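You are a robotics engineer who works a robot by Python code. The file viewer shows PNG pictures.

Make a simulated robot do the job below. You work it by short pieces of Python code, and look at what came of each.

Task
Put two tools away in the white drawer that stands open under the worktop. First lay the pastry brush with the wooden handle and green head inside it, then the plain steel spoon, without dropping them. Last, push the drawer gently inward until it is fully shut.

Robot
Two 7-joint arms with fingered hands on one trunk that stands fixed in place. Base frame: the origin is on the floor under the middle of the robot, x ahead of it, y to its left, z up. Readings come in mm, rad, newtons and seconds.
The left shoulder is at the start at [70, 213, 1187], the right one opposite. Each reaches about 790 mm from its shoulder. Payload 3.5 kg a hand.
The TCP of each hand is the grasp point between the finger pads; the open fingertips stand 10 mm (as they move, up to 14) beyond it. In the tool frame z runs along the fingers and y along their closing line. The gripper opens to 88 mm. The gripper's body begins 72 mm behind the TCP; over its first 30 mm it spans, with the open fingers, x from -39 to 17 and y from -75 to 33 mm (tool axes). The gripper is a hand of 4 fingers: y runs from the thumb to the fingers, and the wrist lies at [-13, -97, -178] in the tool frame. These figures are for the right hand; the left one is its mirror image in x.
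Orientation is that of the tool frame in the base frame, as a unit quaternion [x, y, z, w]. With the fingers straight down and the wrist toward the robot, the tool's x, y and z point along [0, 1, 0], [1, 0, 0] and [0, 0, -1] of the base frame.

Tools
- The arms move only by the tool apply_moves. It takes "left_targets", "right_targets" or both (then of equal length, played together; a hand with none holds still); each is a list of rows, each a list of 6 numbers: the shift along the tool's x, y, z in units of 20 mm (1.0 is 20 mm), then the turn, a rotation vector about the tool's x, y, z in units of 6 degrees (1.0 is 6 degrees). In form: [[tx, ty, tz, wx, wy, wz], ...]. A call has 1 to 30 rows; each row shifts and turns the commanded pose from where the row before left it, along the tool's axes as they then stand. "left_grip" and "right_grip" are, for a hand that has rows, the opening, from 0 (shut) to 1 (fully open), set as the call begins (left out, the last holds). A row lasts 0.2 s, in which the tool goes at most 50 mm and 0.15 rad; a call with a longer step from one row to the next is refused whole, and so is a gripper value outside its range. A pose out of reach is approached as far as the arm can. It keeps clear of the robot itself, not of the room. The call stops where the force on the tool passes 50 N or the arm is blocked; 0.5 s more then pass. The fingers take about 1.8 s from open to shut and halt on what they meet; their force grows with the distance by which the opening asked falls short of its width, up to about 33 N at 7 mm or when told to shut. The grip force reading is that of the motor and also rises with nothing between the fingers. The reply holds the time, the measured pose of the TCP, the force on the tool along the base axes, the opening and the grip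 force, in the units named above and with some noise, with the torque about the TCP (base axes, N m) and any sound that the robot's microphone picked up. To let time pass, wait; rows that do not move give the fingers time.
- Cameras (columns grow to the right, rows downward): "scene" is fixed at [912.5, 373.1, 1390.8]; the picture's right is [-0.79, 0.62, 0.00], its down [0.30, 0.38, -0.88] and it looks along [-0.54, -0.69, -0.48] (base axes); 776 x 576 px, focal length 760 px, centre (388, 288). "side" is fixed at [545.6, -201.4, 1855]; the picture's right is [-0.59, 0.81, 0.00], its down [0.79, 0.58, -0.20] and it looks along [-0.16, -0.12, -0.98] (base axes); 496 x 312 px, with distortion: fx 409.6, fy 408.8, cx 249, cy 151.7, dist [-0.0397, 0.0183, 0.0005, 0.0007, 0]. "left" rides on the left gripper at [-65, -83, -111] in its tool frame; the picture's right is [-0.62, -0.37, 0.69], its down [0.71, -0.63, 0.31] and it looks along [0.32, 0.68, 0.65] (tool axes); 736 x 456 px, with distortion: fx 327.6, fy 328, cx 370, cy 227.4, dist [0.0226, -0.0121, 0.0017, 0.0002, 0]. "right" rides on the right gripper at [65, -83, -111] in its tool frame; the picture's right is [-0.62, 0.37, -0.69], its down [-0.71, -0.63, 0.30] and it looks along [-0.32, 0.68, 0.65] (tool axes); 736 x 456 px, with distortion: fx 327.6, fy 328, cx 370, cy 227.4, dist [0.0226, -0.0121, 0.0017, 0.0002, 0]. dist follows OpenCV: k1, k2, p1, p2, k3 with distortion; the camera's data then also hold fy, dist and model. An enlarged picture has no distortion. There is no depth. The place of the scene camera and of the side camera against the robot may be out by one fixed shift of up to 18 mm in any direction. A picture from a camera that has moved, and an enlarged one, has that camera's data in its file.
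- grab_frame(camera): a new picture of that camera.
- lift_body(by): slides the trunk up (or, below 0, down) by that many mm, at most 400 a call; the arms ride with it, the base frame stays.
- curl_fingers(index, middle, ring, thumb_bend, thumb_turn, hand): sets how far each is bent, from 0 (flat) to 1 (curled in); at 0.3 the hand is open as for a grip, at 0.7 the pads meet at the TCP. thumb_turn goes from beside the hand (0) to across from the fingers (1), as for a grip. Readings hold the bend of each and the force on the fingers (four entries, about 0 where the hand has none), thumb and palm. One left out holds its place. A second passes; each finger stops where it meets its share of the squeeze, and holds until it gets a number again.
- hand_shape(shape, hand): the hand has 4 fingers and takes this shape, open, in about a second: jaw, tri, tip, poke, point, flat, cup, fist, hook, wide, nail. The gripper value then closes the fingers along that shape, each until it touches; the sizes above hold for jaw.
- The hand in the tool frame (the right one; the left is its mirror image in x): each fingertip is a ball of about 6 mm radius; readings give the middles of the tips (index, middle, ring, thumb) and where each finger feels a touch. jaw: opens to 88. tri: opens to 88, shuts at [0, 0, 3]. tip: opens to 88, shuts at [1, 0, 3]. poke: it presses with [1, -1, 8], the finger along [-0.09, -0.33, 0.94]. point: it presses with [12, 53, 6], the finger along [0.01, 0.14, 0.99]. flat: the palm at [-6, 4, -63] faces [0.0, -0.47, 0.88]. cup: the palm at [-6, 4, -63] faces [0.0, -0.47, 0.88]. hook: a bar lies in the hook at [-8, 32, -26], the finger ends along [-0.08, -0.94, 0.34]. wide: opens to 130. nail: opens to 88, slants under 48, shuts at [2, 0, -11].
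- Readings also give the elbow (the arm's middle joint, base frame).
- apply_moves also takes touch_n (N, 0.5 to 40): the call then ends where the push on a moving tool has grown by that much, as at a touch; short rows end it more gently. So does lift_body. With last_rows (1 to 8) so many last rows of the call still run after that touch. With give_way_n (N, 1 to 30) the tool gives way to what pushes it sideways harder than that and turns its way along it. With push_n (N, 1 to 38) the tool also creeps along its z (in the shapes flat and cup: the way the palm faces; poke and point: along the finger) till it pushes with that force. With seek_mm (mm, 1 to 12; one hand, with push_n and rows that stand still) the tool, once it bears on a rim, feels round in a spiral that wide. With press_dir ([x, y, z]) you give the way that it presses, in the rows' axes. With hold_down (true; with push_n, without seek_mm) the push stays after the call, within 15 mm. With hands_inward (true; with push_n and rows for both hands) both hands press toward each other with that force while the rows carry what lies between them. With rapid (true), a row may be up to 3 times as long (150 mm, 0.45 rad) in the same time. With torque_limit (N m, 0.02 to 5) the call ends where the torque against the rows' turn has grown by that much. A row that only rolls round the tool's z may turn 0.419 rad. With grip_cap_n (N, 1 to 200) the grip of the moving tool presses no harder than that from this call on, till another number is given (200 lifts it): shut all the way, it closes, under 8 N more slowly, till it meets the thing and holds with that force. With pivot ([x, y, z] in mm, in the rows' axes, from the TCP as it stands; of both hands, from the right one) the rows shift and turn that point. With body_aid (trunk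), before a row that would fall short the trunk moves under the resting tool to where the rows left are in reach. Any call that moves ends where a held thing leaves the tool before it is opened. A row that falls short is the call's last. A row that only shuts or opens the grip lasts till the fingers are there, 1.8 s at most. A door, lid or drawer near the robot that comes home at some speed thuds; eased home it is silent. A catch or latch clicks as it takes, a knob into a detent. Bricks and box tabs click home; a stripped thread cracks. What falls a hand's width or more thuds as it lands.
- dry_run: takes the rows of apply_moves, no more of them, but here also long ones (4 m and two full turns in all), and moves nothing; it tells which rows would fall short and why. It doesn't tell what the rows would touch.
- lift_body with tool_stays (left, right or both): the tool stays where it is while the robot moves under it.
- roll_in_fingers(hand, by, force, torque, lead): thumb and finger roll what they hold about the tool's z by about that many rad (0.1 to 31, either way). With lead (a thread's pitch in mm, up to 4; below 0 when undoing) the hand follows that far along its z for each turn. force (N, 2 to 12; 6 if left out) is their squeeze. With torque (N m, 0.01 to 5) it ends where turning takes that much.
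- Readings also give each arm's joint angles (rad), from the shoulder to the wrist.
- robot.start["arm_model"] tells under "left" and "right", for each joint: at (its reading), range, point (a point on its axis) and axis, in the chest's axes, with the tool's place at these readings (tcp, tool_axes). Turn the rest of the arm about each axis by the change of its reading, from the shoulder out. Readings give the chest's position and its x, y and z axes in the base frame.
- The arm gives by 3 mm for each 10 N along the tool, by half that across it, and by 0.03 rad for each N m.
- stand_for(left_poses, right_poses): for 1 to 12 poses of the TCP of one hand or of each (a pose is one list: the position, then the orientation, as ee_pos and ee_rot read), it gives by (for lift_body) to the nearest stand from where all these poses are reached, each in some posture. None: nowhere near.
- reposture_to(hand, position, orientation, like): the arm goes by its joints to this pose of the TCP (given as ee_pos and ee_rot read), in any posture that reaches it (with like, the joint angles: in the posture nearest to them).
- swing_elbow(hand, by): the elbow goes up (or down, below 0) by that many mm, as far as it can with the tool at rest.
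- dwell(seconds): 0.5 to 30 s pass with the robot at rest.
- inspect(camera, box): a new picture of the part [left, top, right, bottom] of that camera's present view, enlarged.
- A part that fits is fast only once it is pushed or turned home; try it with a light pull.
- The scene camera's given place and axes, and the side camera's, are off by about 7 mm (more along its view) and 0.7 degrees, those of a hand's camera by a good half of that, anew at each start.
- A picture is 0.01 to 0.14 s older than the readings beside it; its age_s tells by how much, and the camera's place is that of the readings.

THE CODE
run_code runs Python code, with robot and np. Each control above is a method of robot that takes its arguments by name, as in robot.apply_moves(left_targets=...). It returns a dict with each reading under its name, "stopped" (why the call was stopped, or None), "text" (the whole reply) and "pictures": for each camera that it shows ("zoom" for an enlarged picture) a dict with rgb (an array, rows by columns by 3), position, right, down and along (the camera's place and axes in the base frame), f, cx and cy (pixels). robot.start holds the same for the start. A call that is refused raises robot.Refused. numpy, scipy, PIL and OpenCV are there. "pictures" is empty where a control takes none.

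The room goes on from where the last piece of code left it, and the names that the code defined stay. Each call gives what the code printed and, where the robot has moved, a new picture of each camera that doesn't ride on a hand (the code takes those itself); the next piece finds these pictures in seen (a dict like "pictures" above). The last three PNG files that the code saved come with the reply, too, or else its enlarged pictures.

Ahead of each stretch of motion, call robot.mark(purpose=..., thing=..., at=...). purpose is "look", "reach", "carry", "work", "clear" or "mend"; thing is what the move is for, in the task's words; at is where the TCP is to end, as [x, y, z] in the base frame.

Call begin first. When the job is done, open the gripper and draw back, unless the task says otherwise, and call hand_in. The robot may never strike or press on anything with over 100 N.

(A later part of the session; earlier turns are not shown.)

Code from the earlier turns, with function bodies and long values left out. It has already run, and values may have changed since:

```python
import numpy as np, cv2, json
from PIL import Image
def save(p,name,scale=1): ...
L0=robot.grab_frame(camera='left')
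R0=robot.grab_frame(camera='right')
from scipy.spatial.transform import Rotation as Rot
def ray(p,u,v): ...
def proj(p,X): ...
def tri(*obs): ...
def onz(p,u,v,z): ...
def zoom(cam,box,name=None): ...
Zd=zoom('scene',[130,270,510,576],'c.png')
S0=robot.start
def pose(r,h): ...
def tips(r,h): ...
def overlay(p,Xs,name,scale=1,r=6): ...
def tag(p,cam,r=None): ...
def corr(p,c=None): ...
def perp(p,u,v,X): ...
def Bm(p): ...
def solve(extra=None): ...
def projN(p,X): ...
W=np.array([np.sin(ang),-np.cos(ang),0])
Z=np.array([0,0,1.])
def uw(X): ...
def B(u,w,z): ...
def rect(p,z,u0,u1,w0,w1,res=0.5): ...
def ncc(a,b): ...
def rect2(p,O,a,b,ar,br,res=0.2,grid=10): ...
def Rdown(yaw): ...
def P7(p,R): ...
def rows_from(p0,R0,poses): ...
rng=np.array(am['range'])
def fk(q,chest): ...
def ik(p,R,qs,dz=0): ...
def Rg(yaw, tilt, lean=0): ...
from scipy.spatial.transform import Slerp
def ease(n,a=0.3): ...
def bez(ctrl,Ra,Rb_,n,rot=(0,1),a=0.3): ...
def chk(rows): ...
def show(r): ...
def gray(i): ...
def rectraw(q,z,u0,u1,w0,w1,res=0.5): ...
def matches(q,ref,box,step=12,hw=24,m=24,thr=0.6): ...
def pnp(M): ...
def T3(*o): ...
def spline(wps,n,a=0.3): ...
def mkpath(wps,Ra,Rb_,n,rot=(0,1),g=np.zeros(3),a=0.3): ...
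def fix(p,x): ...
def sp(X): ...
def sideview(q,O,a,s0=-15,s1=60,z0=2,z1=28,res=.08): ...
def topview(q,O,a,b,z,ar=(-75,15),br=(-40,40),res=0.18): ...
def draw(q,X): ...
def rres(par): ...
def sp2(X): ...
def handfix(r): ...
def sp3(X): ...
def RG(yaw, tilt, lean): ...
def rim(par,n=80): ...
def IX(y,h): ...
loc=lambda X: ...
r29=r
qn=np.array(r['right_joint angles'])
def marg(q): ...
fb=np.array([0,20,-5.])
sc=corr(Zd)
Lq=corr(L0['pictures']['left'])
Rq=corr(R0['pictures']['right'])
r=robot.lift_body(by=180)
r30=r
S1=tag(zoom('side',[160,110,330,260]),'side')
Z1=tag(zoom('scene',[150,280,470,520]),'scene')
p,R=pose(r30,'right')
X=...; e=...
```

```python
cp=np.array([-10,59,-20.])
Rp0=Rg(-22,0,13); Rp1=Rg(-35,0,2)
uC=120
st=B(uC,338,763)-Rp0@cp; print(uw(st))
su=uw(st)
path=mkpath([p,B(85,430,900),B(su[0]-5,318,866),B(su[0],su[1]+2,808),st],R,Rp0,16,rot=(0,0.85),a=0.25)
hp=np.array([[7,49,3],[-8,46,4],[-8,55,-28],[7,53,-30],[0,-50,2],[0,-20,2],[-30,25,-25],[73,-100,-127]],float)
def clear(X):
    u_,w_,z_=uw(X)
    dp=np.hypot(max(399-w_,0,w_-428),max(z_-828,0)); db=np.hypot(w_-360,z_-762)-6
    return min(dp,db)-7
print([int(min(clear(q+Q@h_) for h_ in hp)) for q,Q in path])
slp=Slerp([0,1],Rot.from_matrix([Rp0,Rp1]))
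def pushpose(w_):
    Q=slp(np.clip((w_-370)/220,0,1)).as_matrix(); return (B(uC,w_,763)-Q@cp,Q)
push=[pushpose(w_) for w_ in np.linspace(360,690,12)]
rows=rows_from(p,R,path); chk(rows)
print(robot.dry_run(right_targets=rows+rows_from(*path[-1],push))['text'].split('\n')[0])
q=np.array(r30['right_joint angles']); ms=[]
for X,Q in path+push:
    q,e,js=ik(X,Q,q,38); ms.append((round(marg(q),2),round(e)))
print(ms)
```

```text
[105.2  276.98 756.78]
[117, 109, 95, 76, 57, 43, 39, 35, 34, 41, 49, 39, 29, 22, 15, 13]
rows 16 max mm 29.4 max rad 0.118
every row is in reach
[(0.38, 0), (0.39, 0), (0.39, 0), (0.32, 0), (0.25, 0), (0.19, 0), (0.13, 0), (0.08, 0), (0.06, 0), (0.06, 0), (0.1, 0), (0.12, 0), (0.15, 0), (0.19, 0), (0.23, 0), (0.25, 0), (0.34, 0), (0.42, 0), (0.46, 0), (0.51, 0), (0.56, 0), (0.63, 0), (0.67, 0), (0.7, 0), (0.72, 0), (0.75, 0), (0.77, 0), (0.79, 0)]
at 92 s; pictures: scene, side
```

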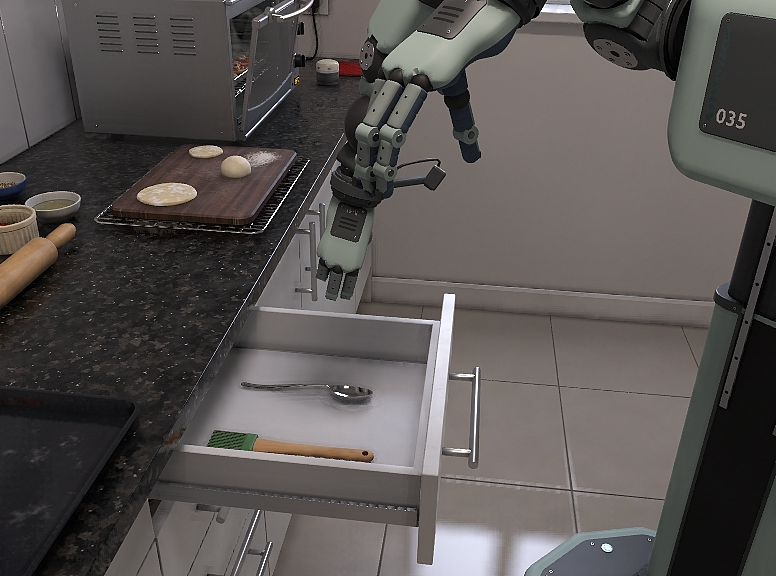

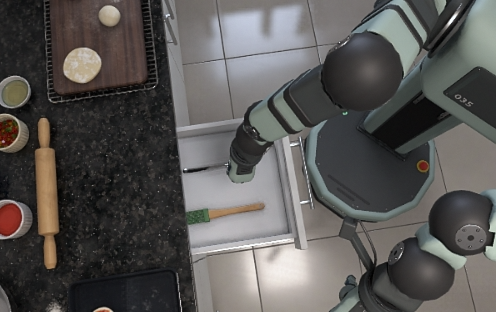

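```python
robot.mark(purpose='reach',thing='white drawer',at=[round(float(v)) for v in st])
r=robot.apply_moves(right_targets=rows,right_grip=1.0,grip_cap_n=200); show(r); r31=r; print(st,r['right_elbow'])
Z1=tag(zoom('scene',[400,280,620,480]),'scene'); H=tag(robot.grab_frame(camera='right')['pictures']['right'],'right',r)
save(Z1,'a.png'); save(H,'b.png'); print([uw(t) for t in tips(r,'right')])
```

```text
clock 95.5
stopped None
right_ee_pos [271.3, -120.4, 755.3]
right_ee_rot [0.822, 0.558, -0.064, -0.091]
right_ft_force [-0.2, -1.0, -0.3]
right_ft_torque [-0.03, -0.02, 0.02]
right_grip_width 82.8
right_gripper_force 0.1
right_finger forces [0.0, 0.0, 0.0, 0.0, 0.0, 0.0]
right_fingertips [[6.9, 49.6, 1.8], [-6.8, 49.8, 3.6], [-20.7, -6.4, -46.1], [0.4, -50.1, 1.0]]
right_joint angles [1.478, -0.206, 0.483, 2.124, 1.075, 0.784, 1.19]
chest position [4.0, -0.2, 1226.3]
["right joints allow a turn about the tool's z of: [3.316, -0.349]"] []
tips base [[ 318.42 -131.72  742.55]
 [ 225.84 -101.9   765.4 ]]
[ 270.66 -120.53  756.78] [351.8, -137.9, 1173.1]
[array([130.91, 318.76, 742.55]), array([118.23, 323.96, 740.8 ]), array([ 88.42, 289.06, 801.75]), array([ 86.83, 232.05, 765.4 ])]
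at 96 s; pictures: scene, side, a.png, b.png
```

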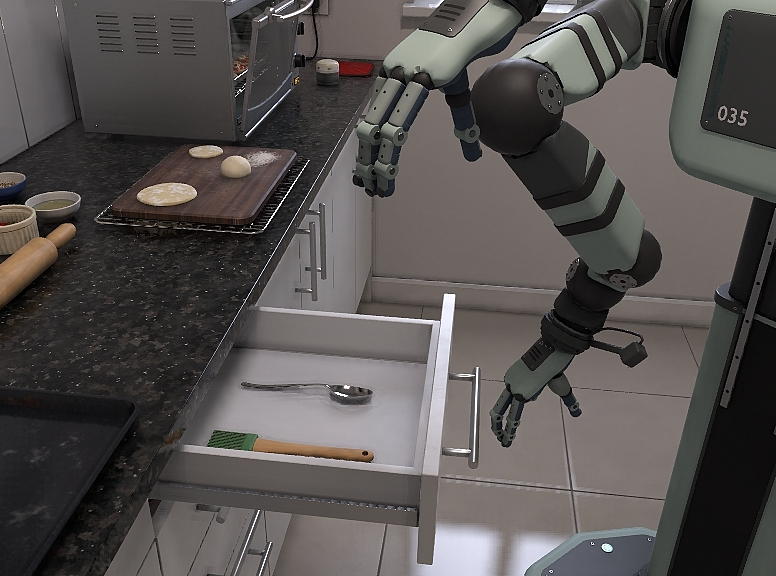

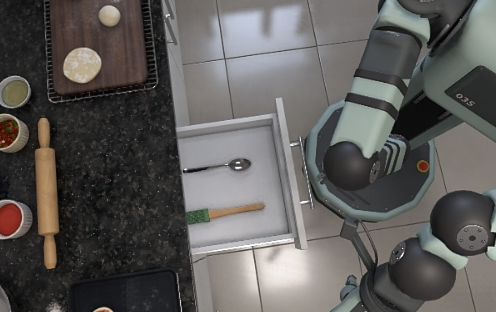

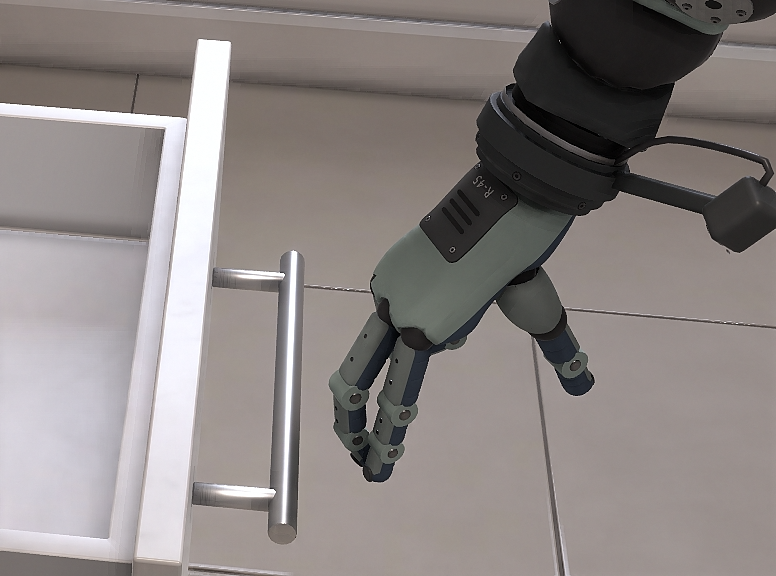

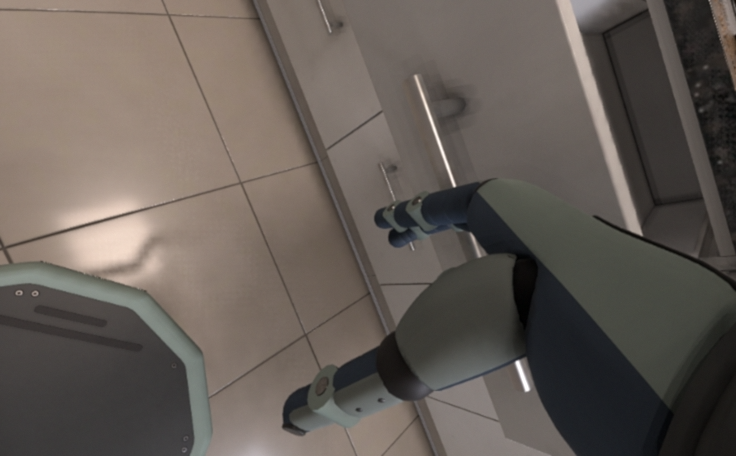

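```python
p,R=pose(r31,'right')
steps=[3,4,5,5,5,7,9,11,13]+[13.5]*14+[12,10,8,6,5,3]
ws=338+np.cumsum(steps); print(ws[-1])
path=[pushpose(w_) for w_ in ws]
rows=rows_from(st,Rp0,path); chk(rows)
d_=robot.dry_run(right_targets=rows)['text']; assert 'every row' in d_, d_
robot.mark(purpose='work',thing='white drawer',at=[round(float(v)) for v in pushpose(670)[0]])
r=robot.apply_moves(right_targets=rows); show(r); r32=r; print(path[-1][0], uw(pose(r,'right')[0]+pose(r,'right')[1]@cp))
Z1=tag(zoom('scene',[120,250,420,560]),'scene'); H=tag(robot.grab_frame(camera='right')['pictures']['right'],'right',r)
save(Z1,'a.png'); save(H,'b.png')
```

```text
633.0
rows 29 max mm 13.7 max rad 0.018
clock 101.7
stopped None
right_ee_pos [490.2, -318.3, 745.7]
right_ee_rot [0.886, 0.464, -0.012, -0.014]
right_ft_force [-2.6, 1.8, 0.5]
right_ft_torque [-0.01, -0.02, -0.02]
right_grip_width 82.8
right_gripper_force 0.0
right_finger forces [0.1, 3.4, 0.1, 0.1, 0.1, 0.0]
right_fingertips [[6.9, 49.6, 1.8], [-7.1, 51.2, 3.2], [-20.7, -6.4, -46.1], [0.4, -50.1, 1.0]]
right_joint angles [1.628, 0.222, 0.117, 1.567, 0.382, 0.501, 0.438]
chest position [3.1, -1.1, 1227.6]
["right joints allow a turn about the tool's z of: [1.396, -1.745]"] ['right_touch: [-, [-8.0, 61.5, -17.3], -, -]']
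tips base [[ 534.81 -340.84  742.06]
 [ 449.24 -289.44  746.5 ]]
[ 490.58 -318.47  745.07] [120.31 632.6  763.65]
at 102 s; pictures: scene, side, a.png, b.png
```

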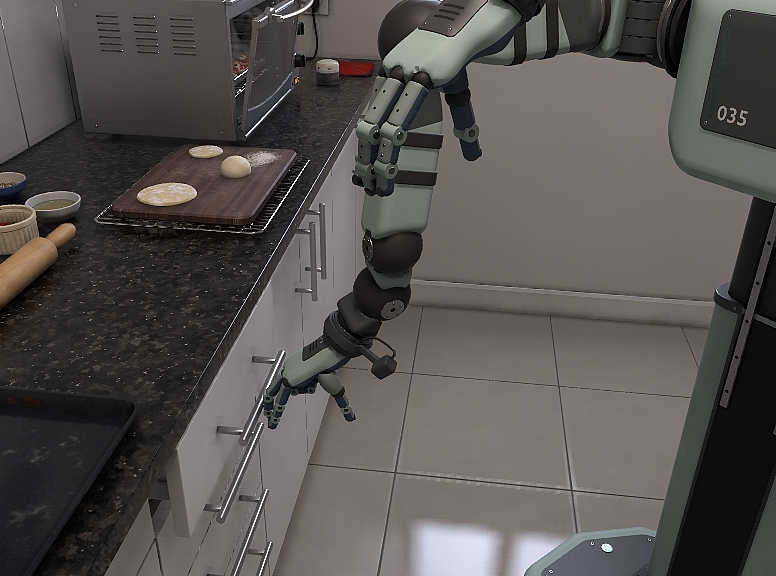

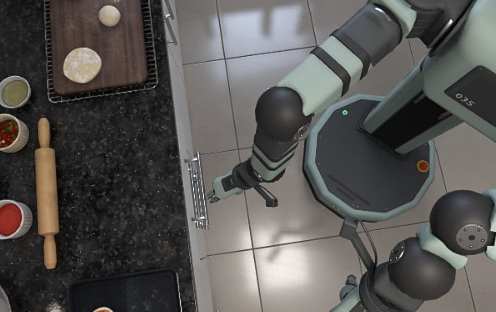

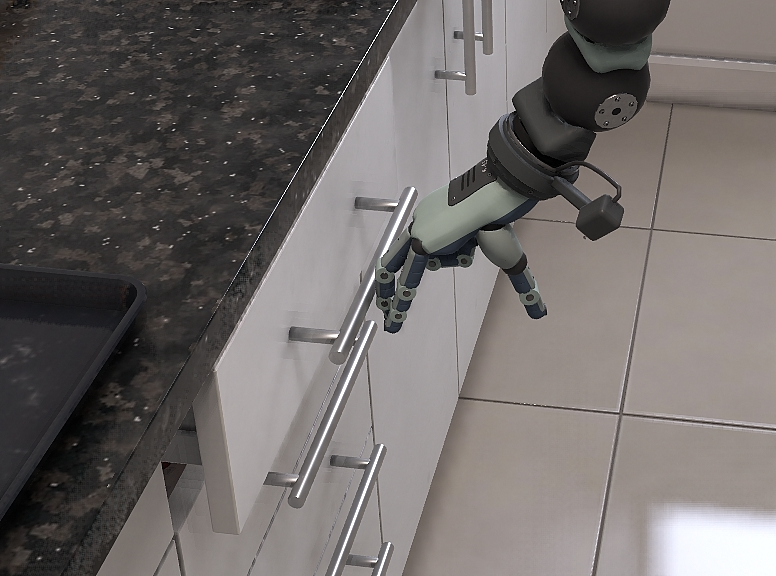

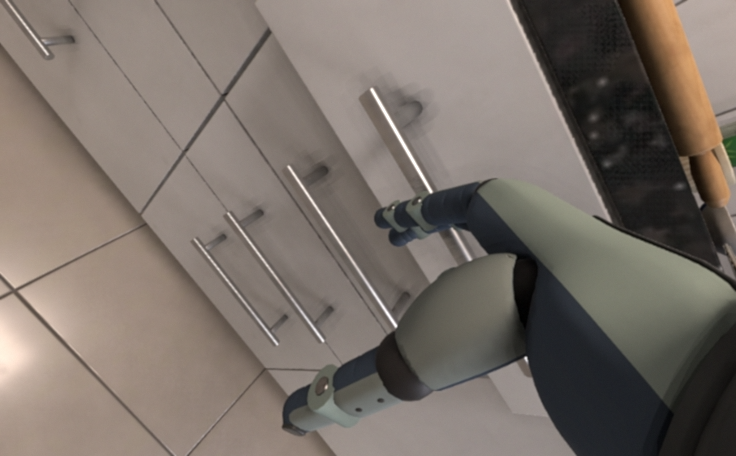

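```python
b1,e1=tri((corr(Z1),337,359),(corr(H),368,94)); b2,e2=tri((corr(Z1),297,502),(corr(H),289,167)); print(uw(b1),e1,uw(b2),e2)
left=float((b2-b1)@W); print('left',left); assert 20<left<50
p,R=pose(r32,'right')
n1=int((left-8)//4)
steps=[3]+[4]*(n1-1)+[3,2]+[1.6]*13
path=[(p+W*d,R) for d in np.cumsum(steps)]
r=robot.apply_moves(right_targets=rows_from(p,R,path),touch_n=8.0); show(r); r33=r; print('went',(pose(r,'right')[0]-p)@W)
Z1=tag(zoom('scene',[120,250,420,560]),'scene'); H=tag(robot.grab_frame(camera='right')['pictures']['right'],'right',r); Z2=tag(zoom('scene',[110,440,260,560]),'scene')
save(Z1,'a.png'); save(H,'b.png'); save(Z2,'c.png')
```

```text
[197.81 641.22 759.79] [0.8, 0.8] [197.9  681.11 625.8 ] [1.5, 1.5]
left 39.88524845530189
clock 106.0
stopped stopped in row 19 (right hand): the force on the tool changed by as much as was asked; the commanded pose now lies on the row's line, as far along as the tool got
right_ee_pos [520.4, -346.0, 745.0]
right_ee_rot [0.886, 0.463, -0.012, -0.012]
right_ft_force [-5.1, 4.0, 0.7]
right_ft_torque [-0.09, -0.15, -0.07]
right_grip_width 82.8
right_gripper_force 0.1
right_finger forces [0.1, 6.3, 0.0, 0.0, 0.0, 0.0]
right_fingertips [[6.9, 49.6, 1.8], [-6.7, 49.3, 4.0], [-20.7, -6.4, -46.1], [0.4, -50.1, 1.0]]
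right_joint angles [1.606, 0.255, 0.077, 1.421, 0.302, 0.394, 0.36]
chest position [3.2, -1.3, 1226.8]
["right joints allow a turn about the tool's z of: [1.047, -1.396]", 'heard: click', "stopped in row 19 (right hand): the force on the tool changed by as much as was asked; the commanded pose now lies on the row's line, as far along as the tool got"] ['right_touch: [-, [-8.5, 60.0, -16.8], -, -]']
tips base [[ 564.97 -368.63  741.52]
 [ 479.49 -317.06  745.62]]
went 40.947403859394484
at 106 s; pictures: scene, side, a.png, b.png, c.png
```

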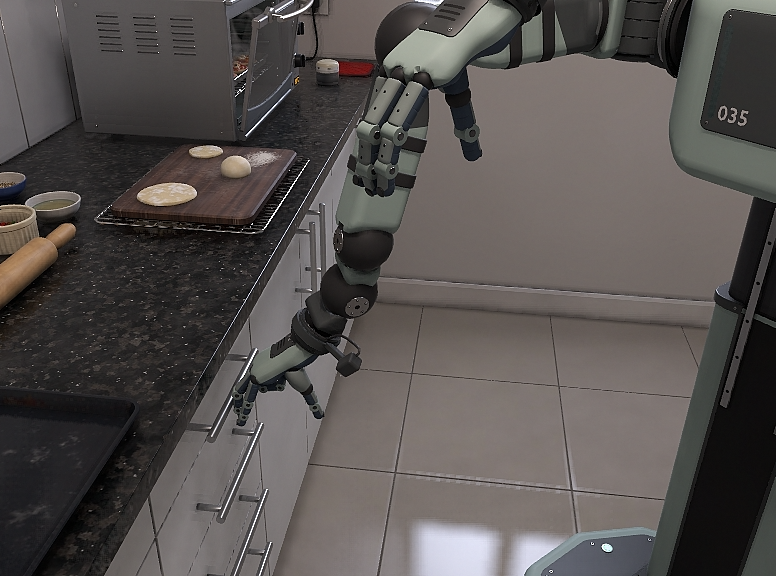

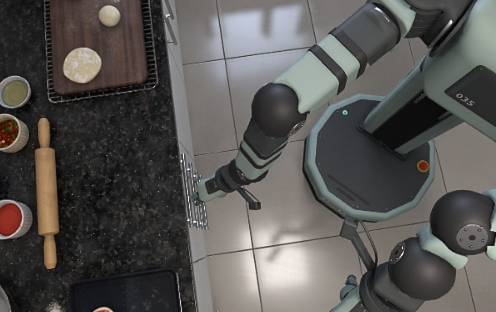

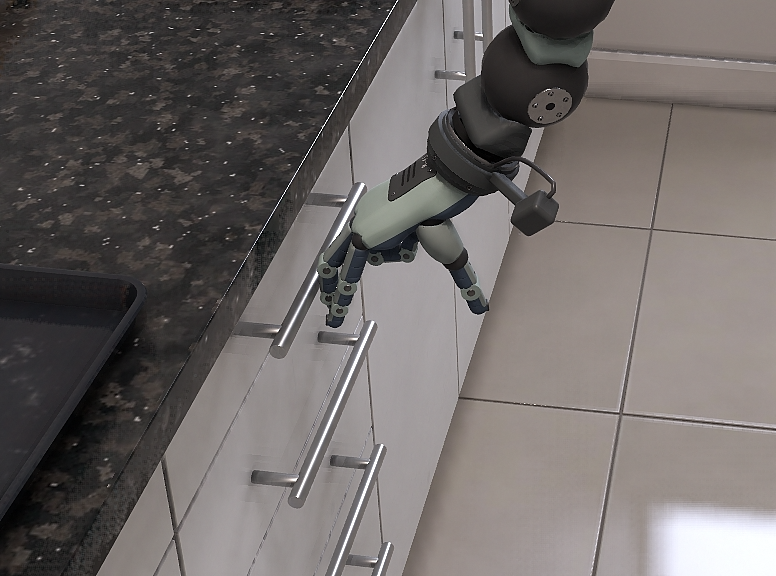

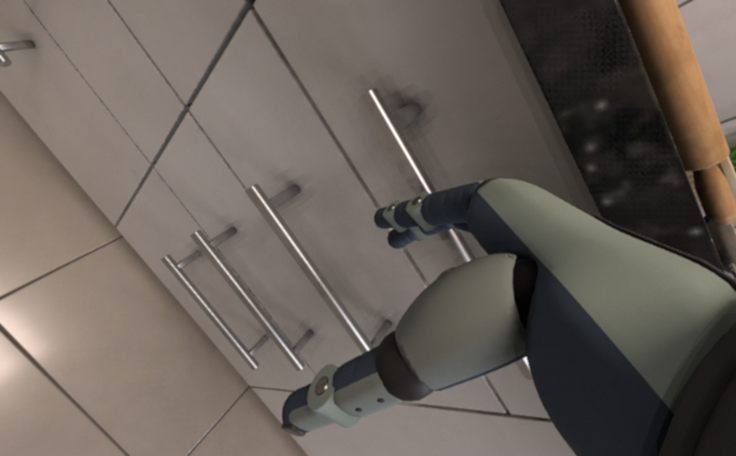

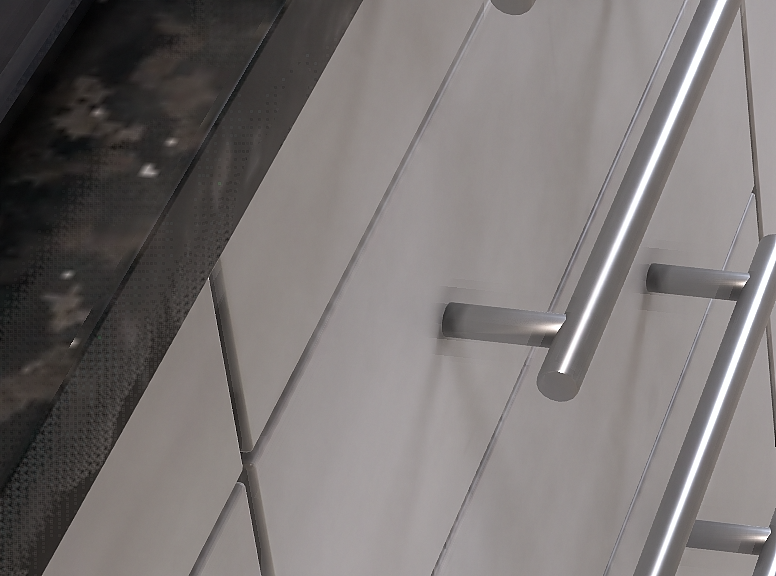

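```python
p,R=pose(r33,'right')
end=p-W*130+Z*60
robot.mark(purpose='clear',thing='white drawer',at=[round(float(v)) for v in end])
path=bez([p,p-W*80,end],R,R,7)
r=robot.apply_moves(right_targets=rows_from(p,R,path),right_grip=1.0); show(r); r34=r
Z3=tag(zoom('scene',[120,250,420,560]),'scene'); Z4=tag(zoom('scene',[110,440,260,560]),'scene'); S4=tag(zoom('side',[0,0,230,312]),'side')
save(Z3,'a.png'); save(Z4,'b.png')
a=S0['pictures']['side']['rgb']; b=robot.grab_frame(camera='side')['pictures']['side']['rgb']
Image.fromarray(cv2.resize(np.hstack([a[:,:230],b[:,:230]]),None,fx=2.5,fy=2.5,interpolation=cv2.INTER_CUBIC)).save('c.png')
```

```text
clock 107.8
stopped None
right_ee_pos [429.5, -257.8, 805.8]
right_ee_rot [0.885, 0.464, -0.012, -0.013]
right_ft_force [0.5, 0.4, -0.3]
right_ft_torque [0.0, 0.0, 0.0]
right_grip_width 82.6
right_gripper_force 0.0
right_finger forces [0.0, 0.1, 0.1, 0.0, 0.1, 0.0]
right_fingertips [[6.9, 49.6, 1.8], [-5.8, 50.9, 3.0], [-20.7, -6.4, -46.1], [0.4, -50.1, 1.0]]
right_joint angles [1.81, 0.138, 0.25, 1.99, 0.693, 0.654, 0.747]
chest position [3.8, -0.4, 1227.6]
["right joints allow a turn about the tool's z of: [3.665, -4.189]"] []
tips base [[ 474.13 -280.3   802.24]
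 [ 388.52 -228.97  806.51]]
at 108 s; pictures: scene, side, a.png, b.png, c.png
```

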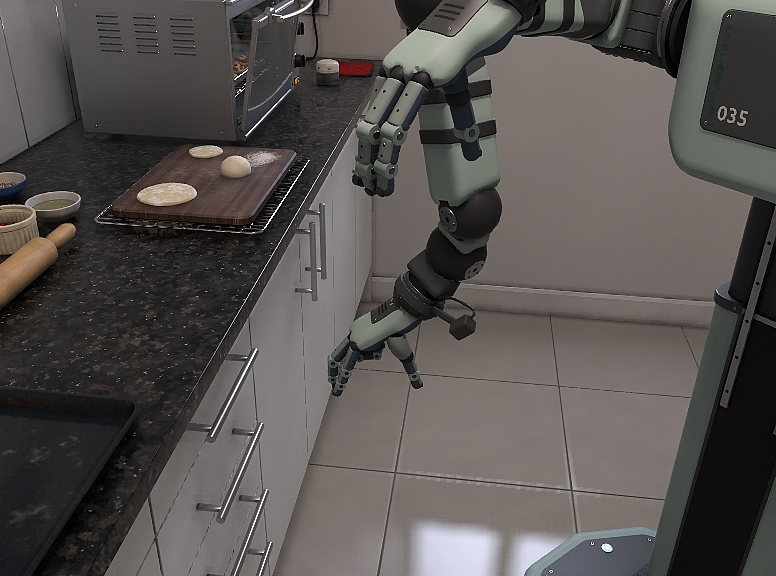

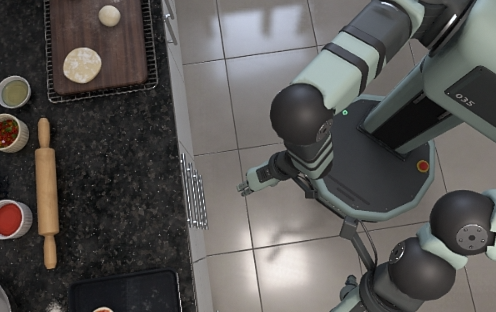

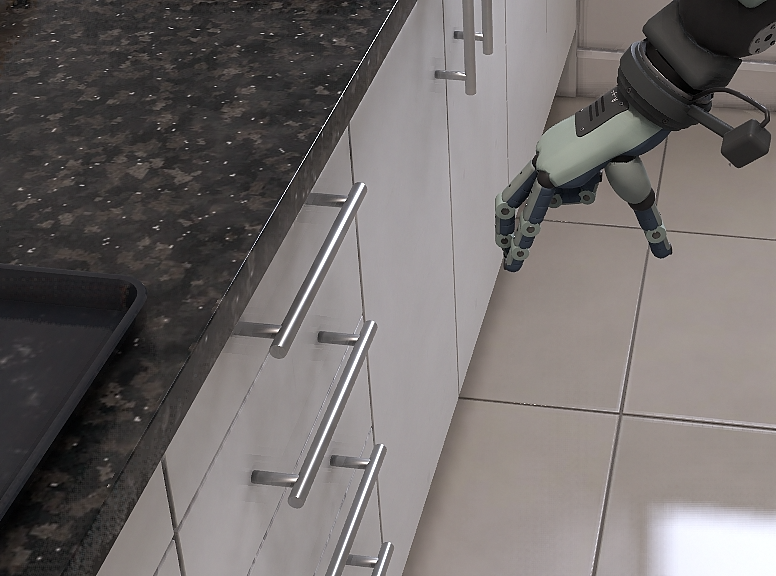

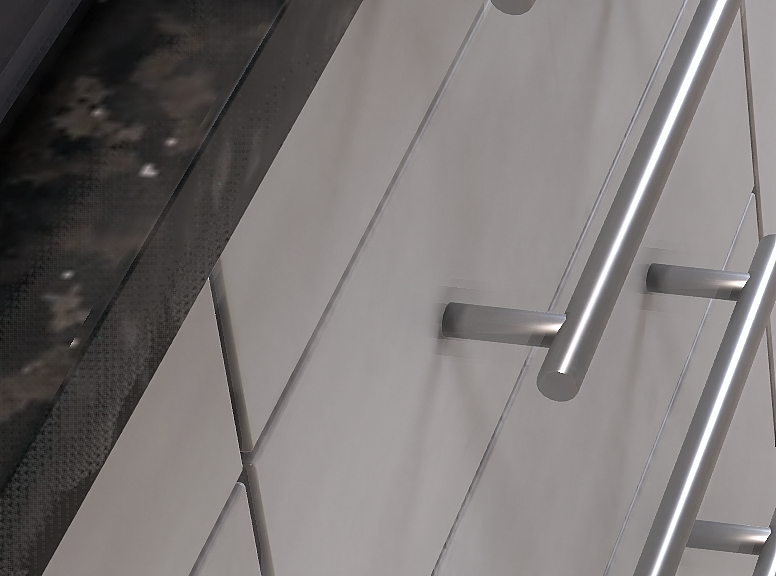

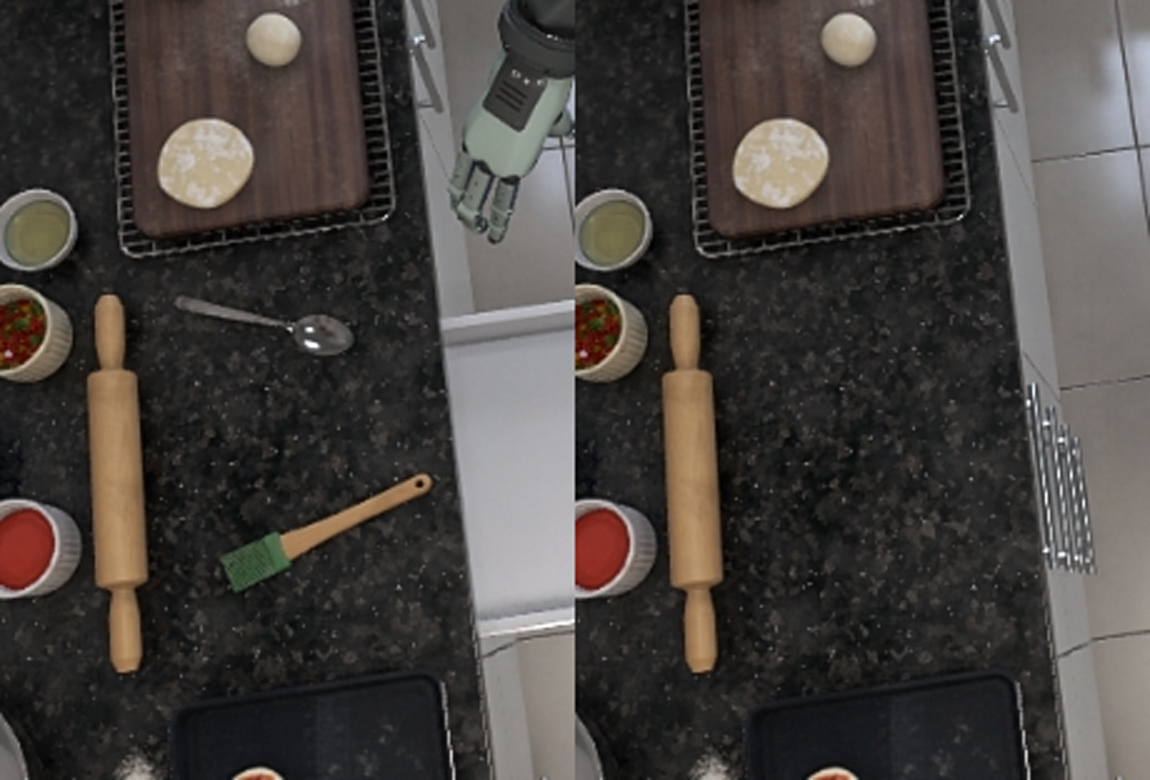

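Request:
hand_in()

```text
Handed in.
```

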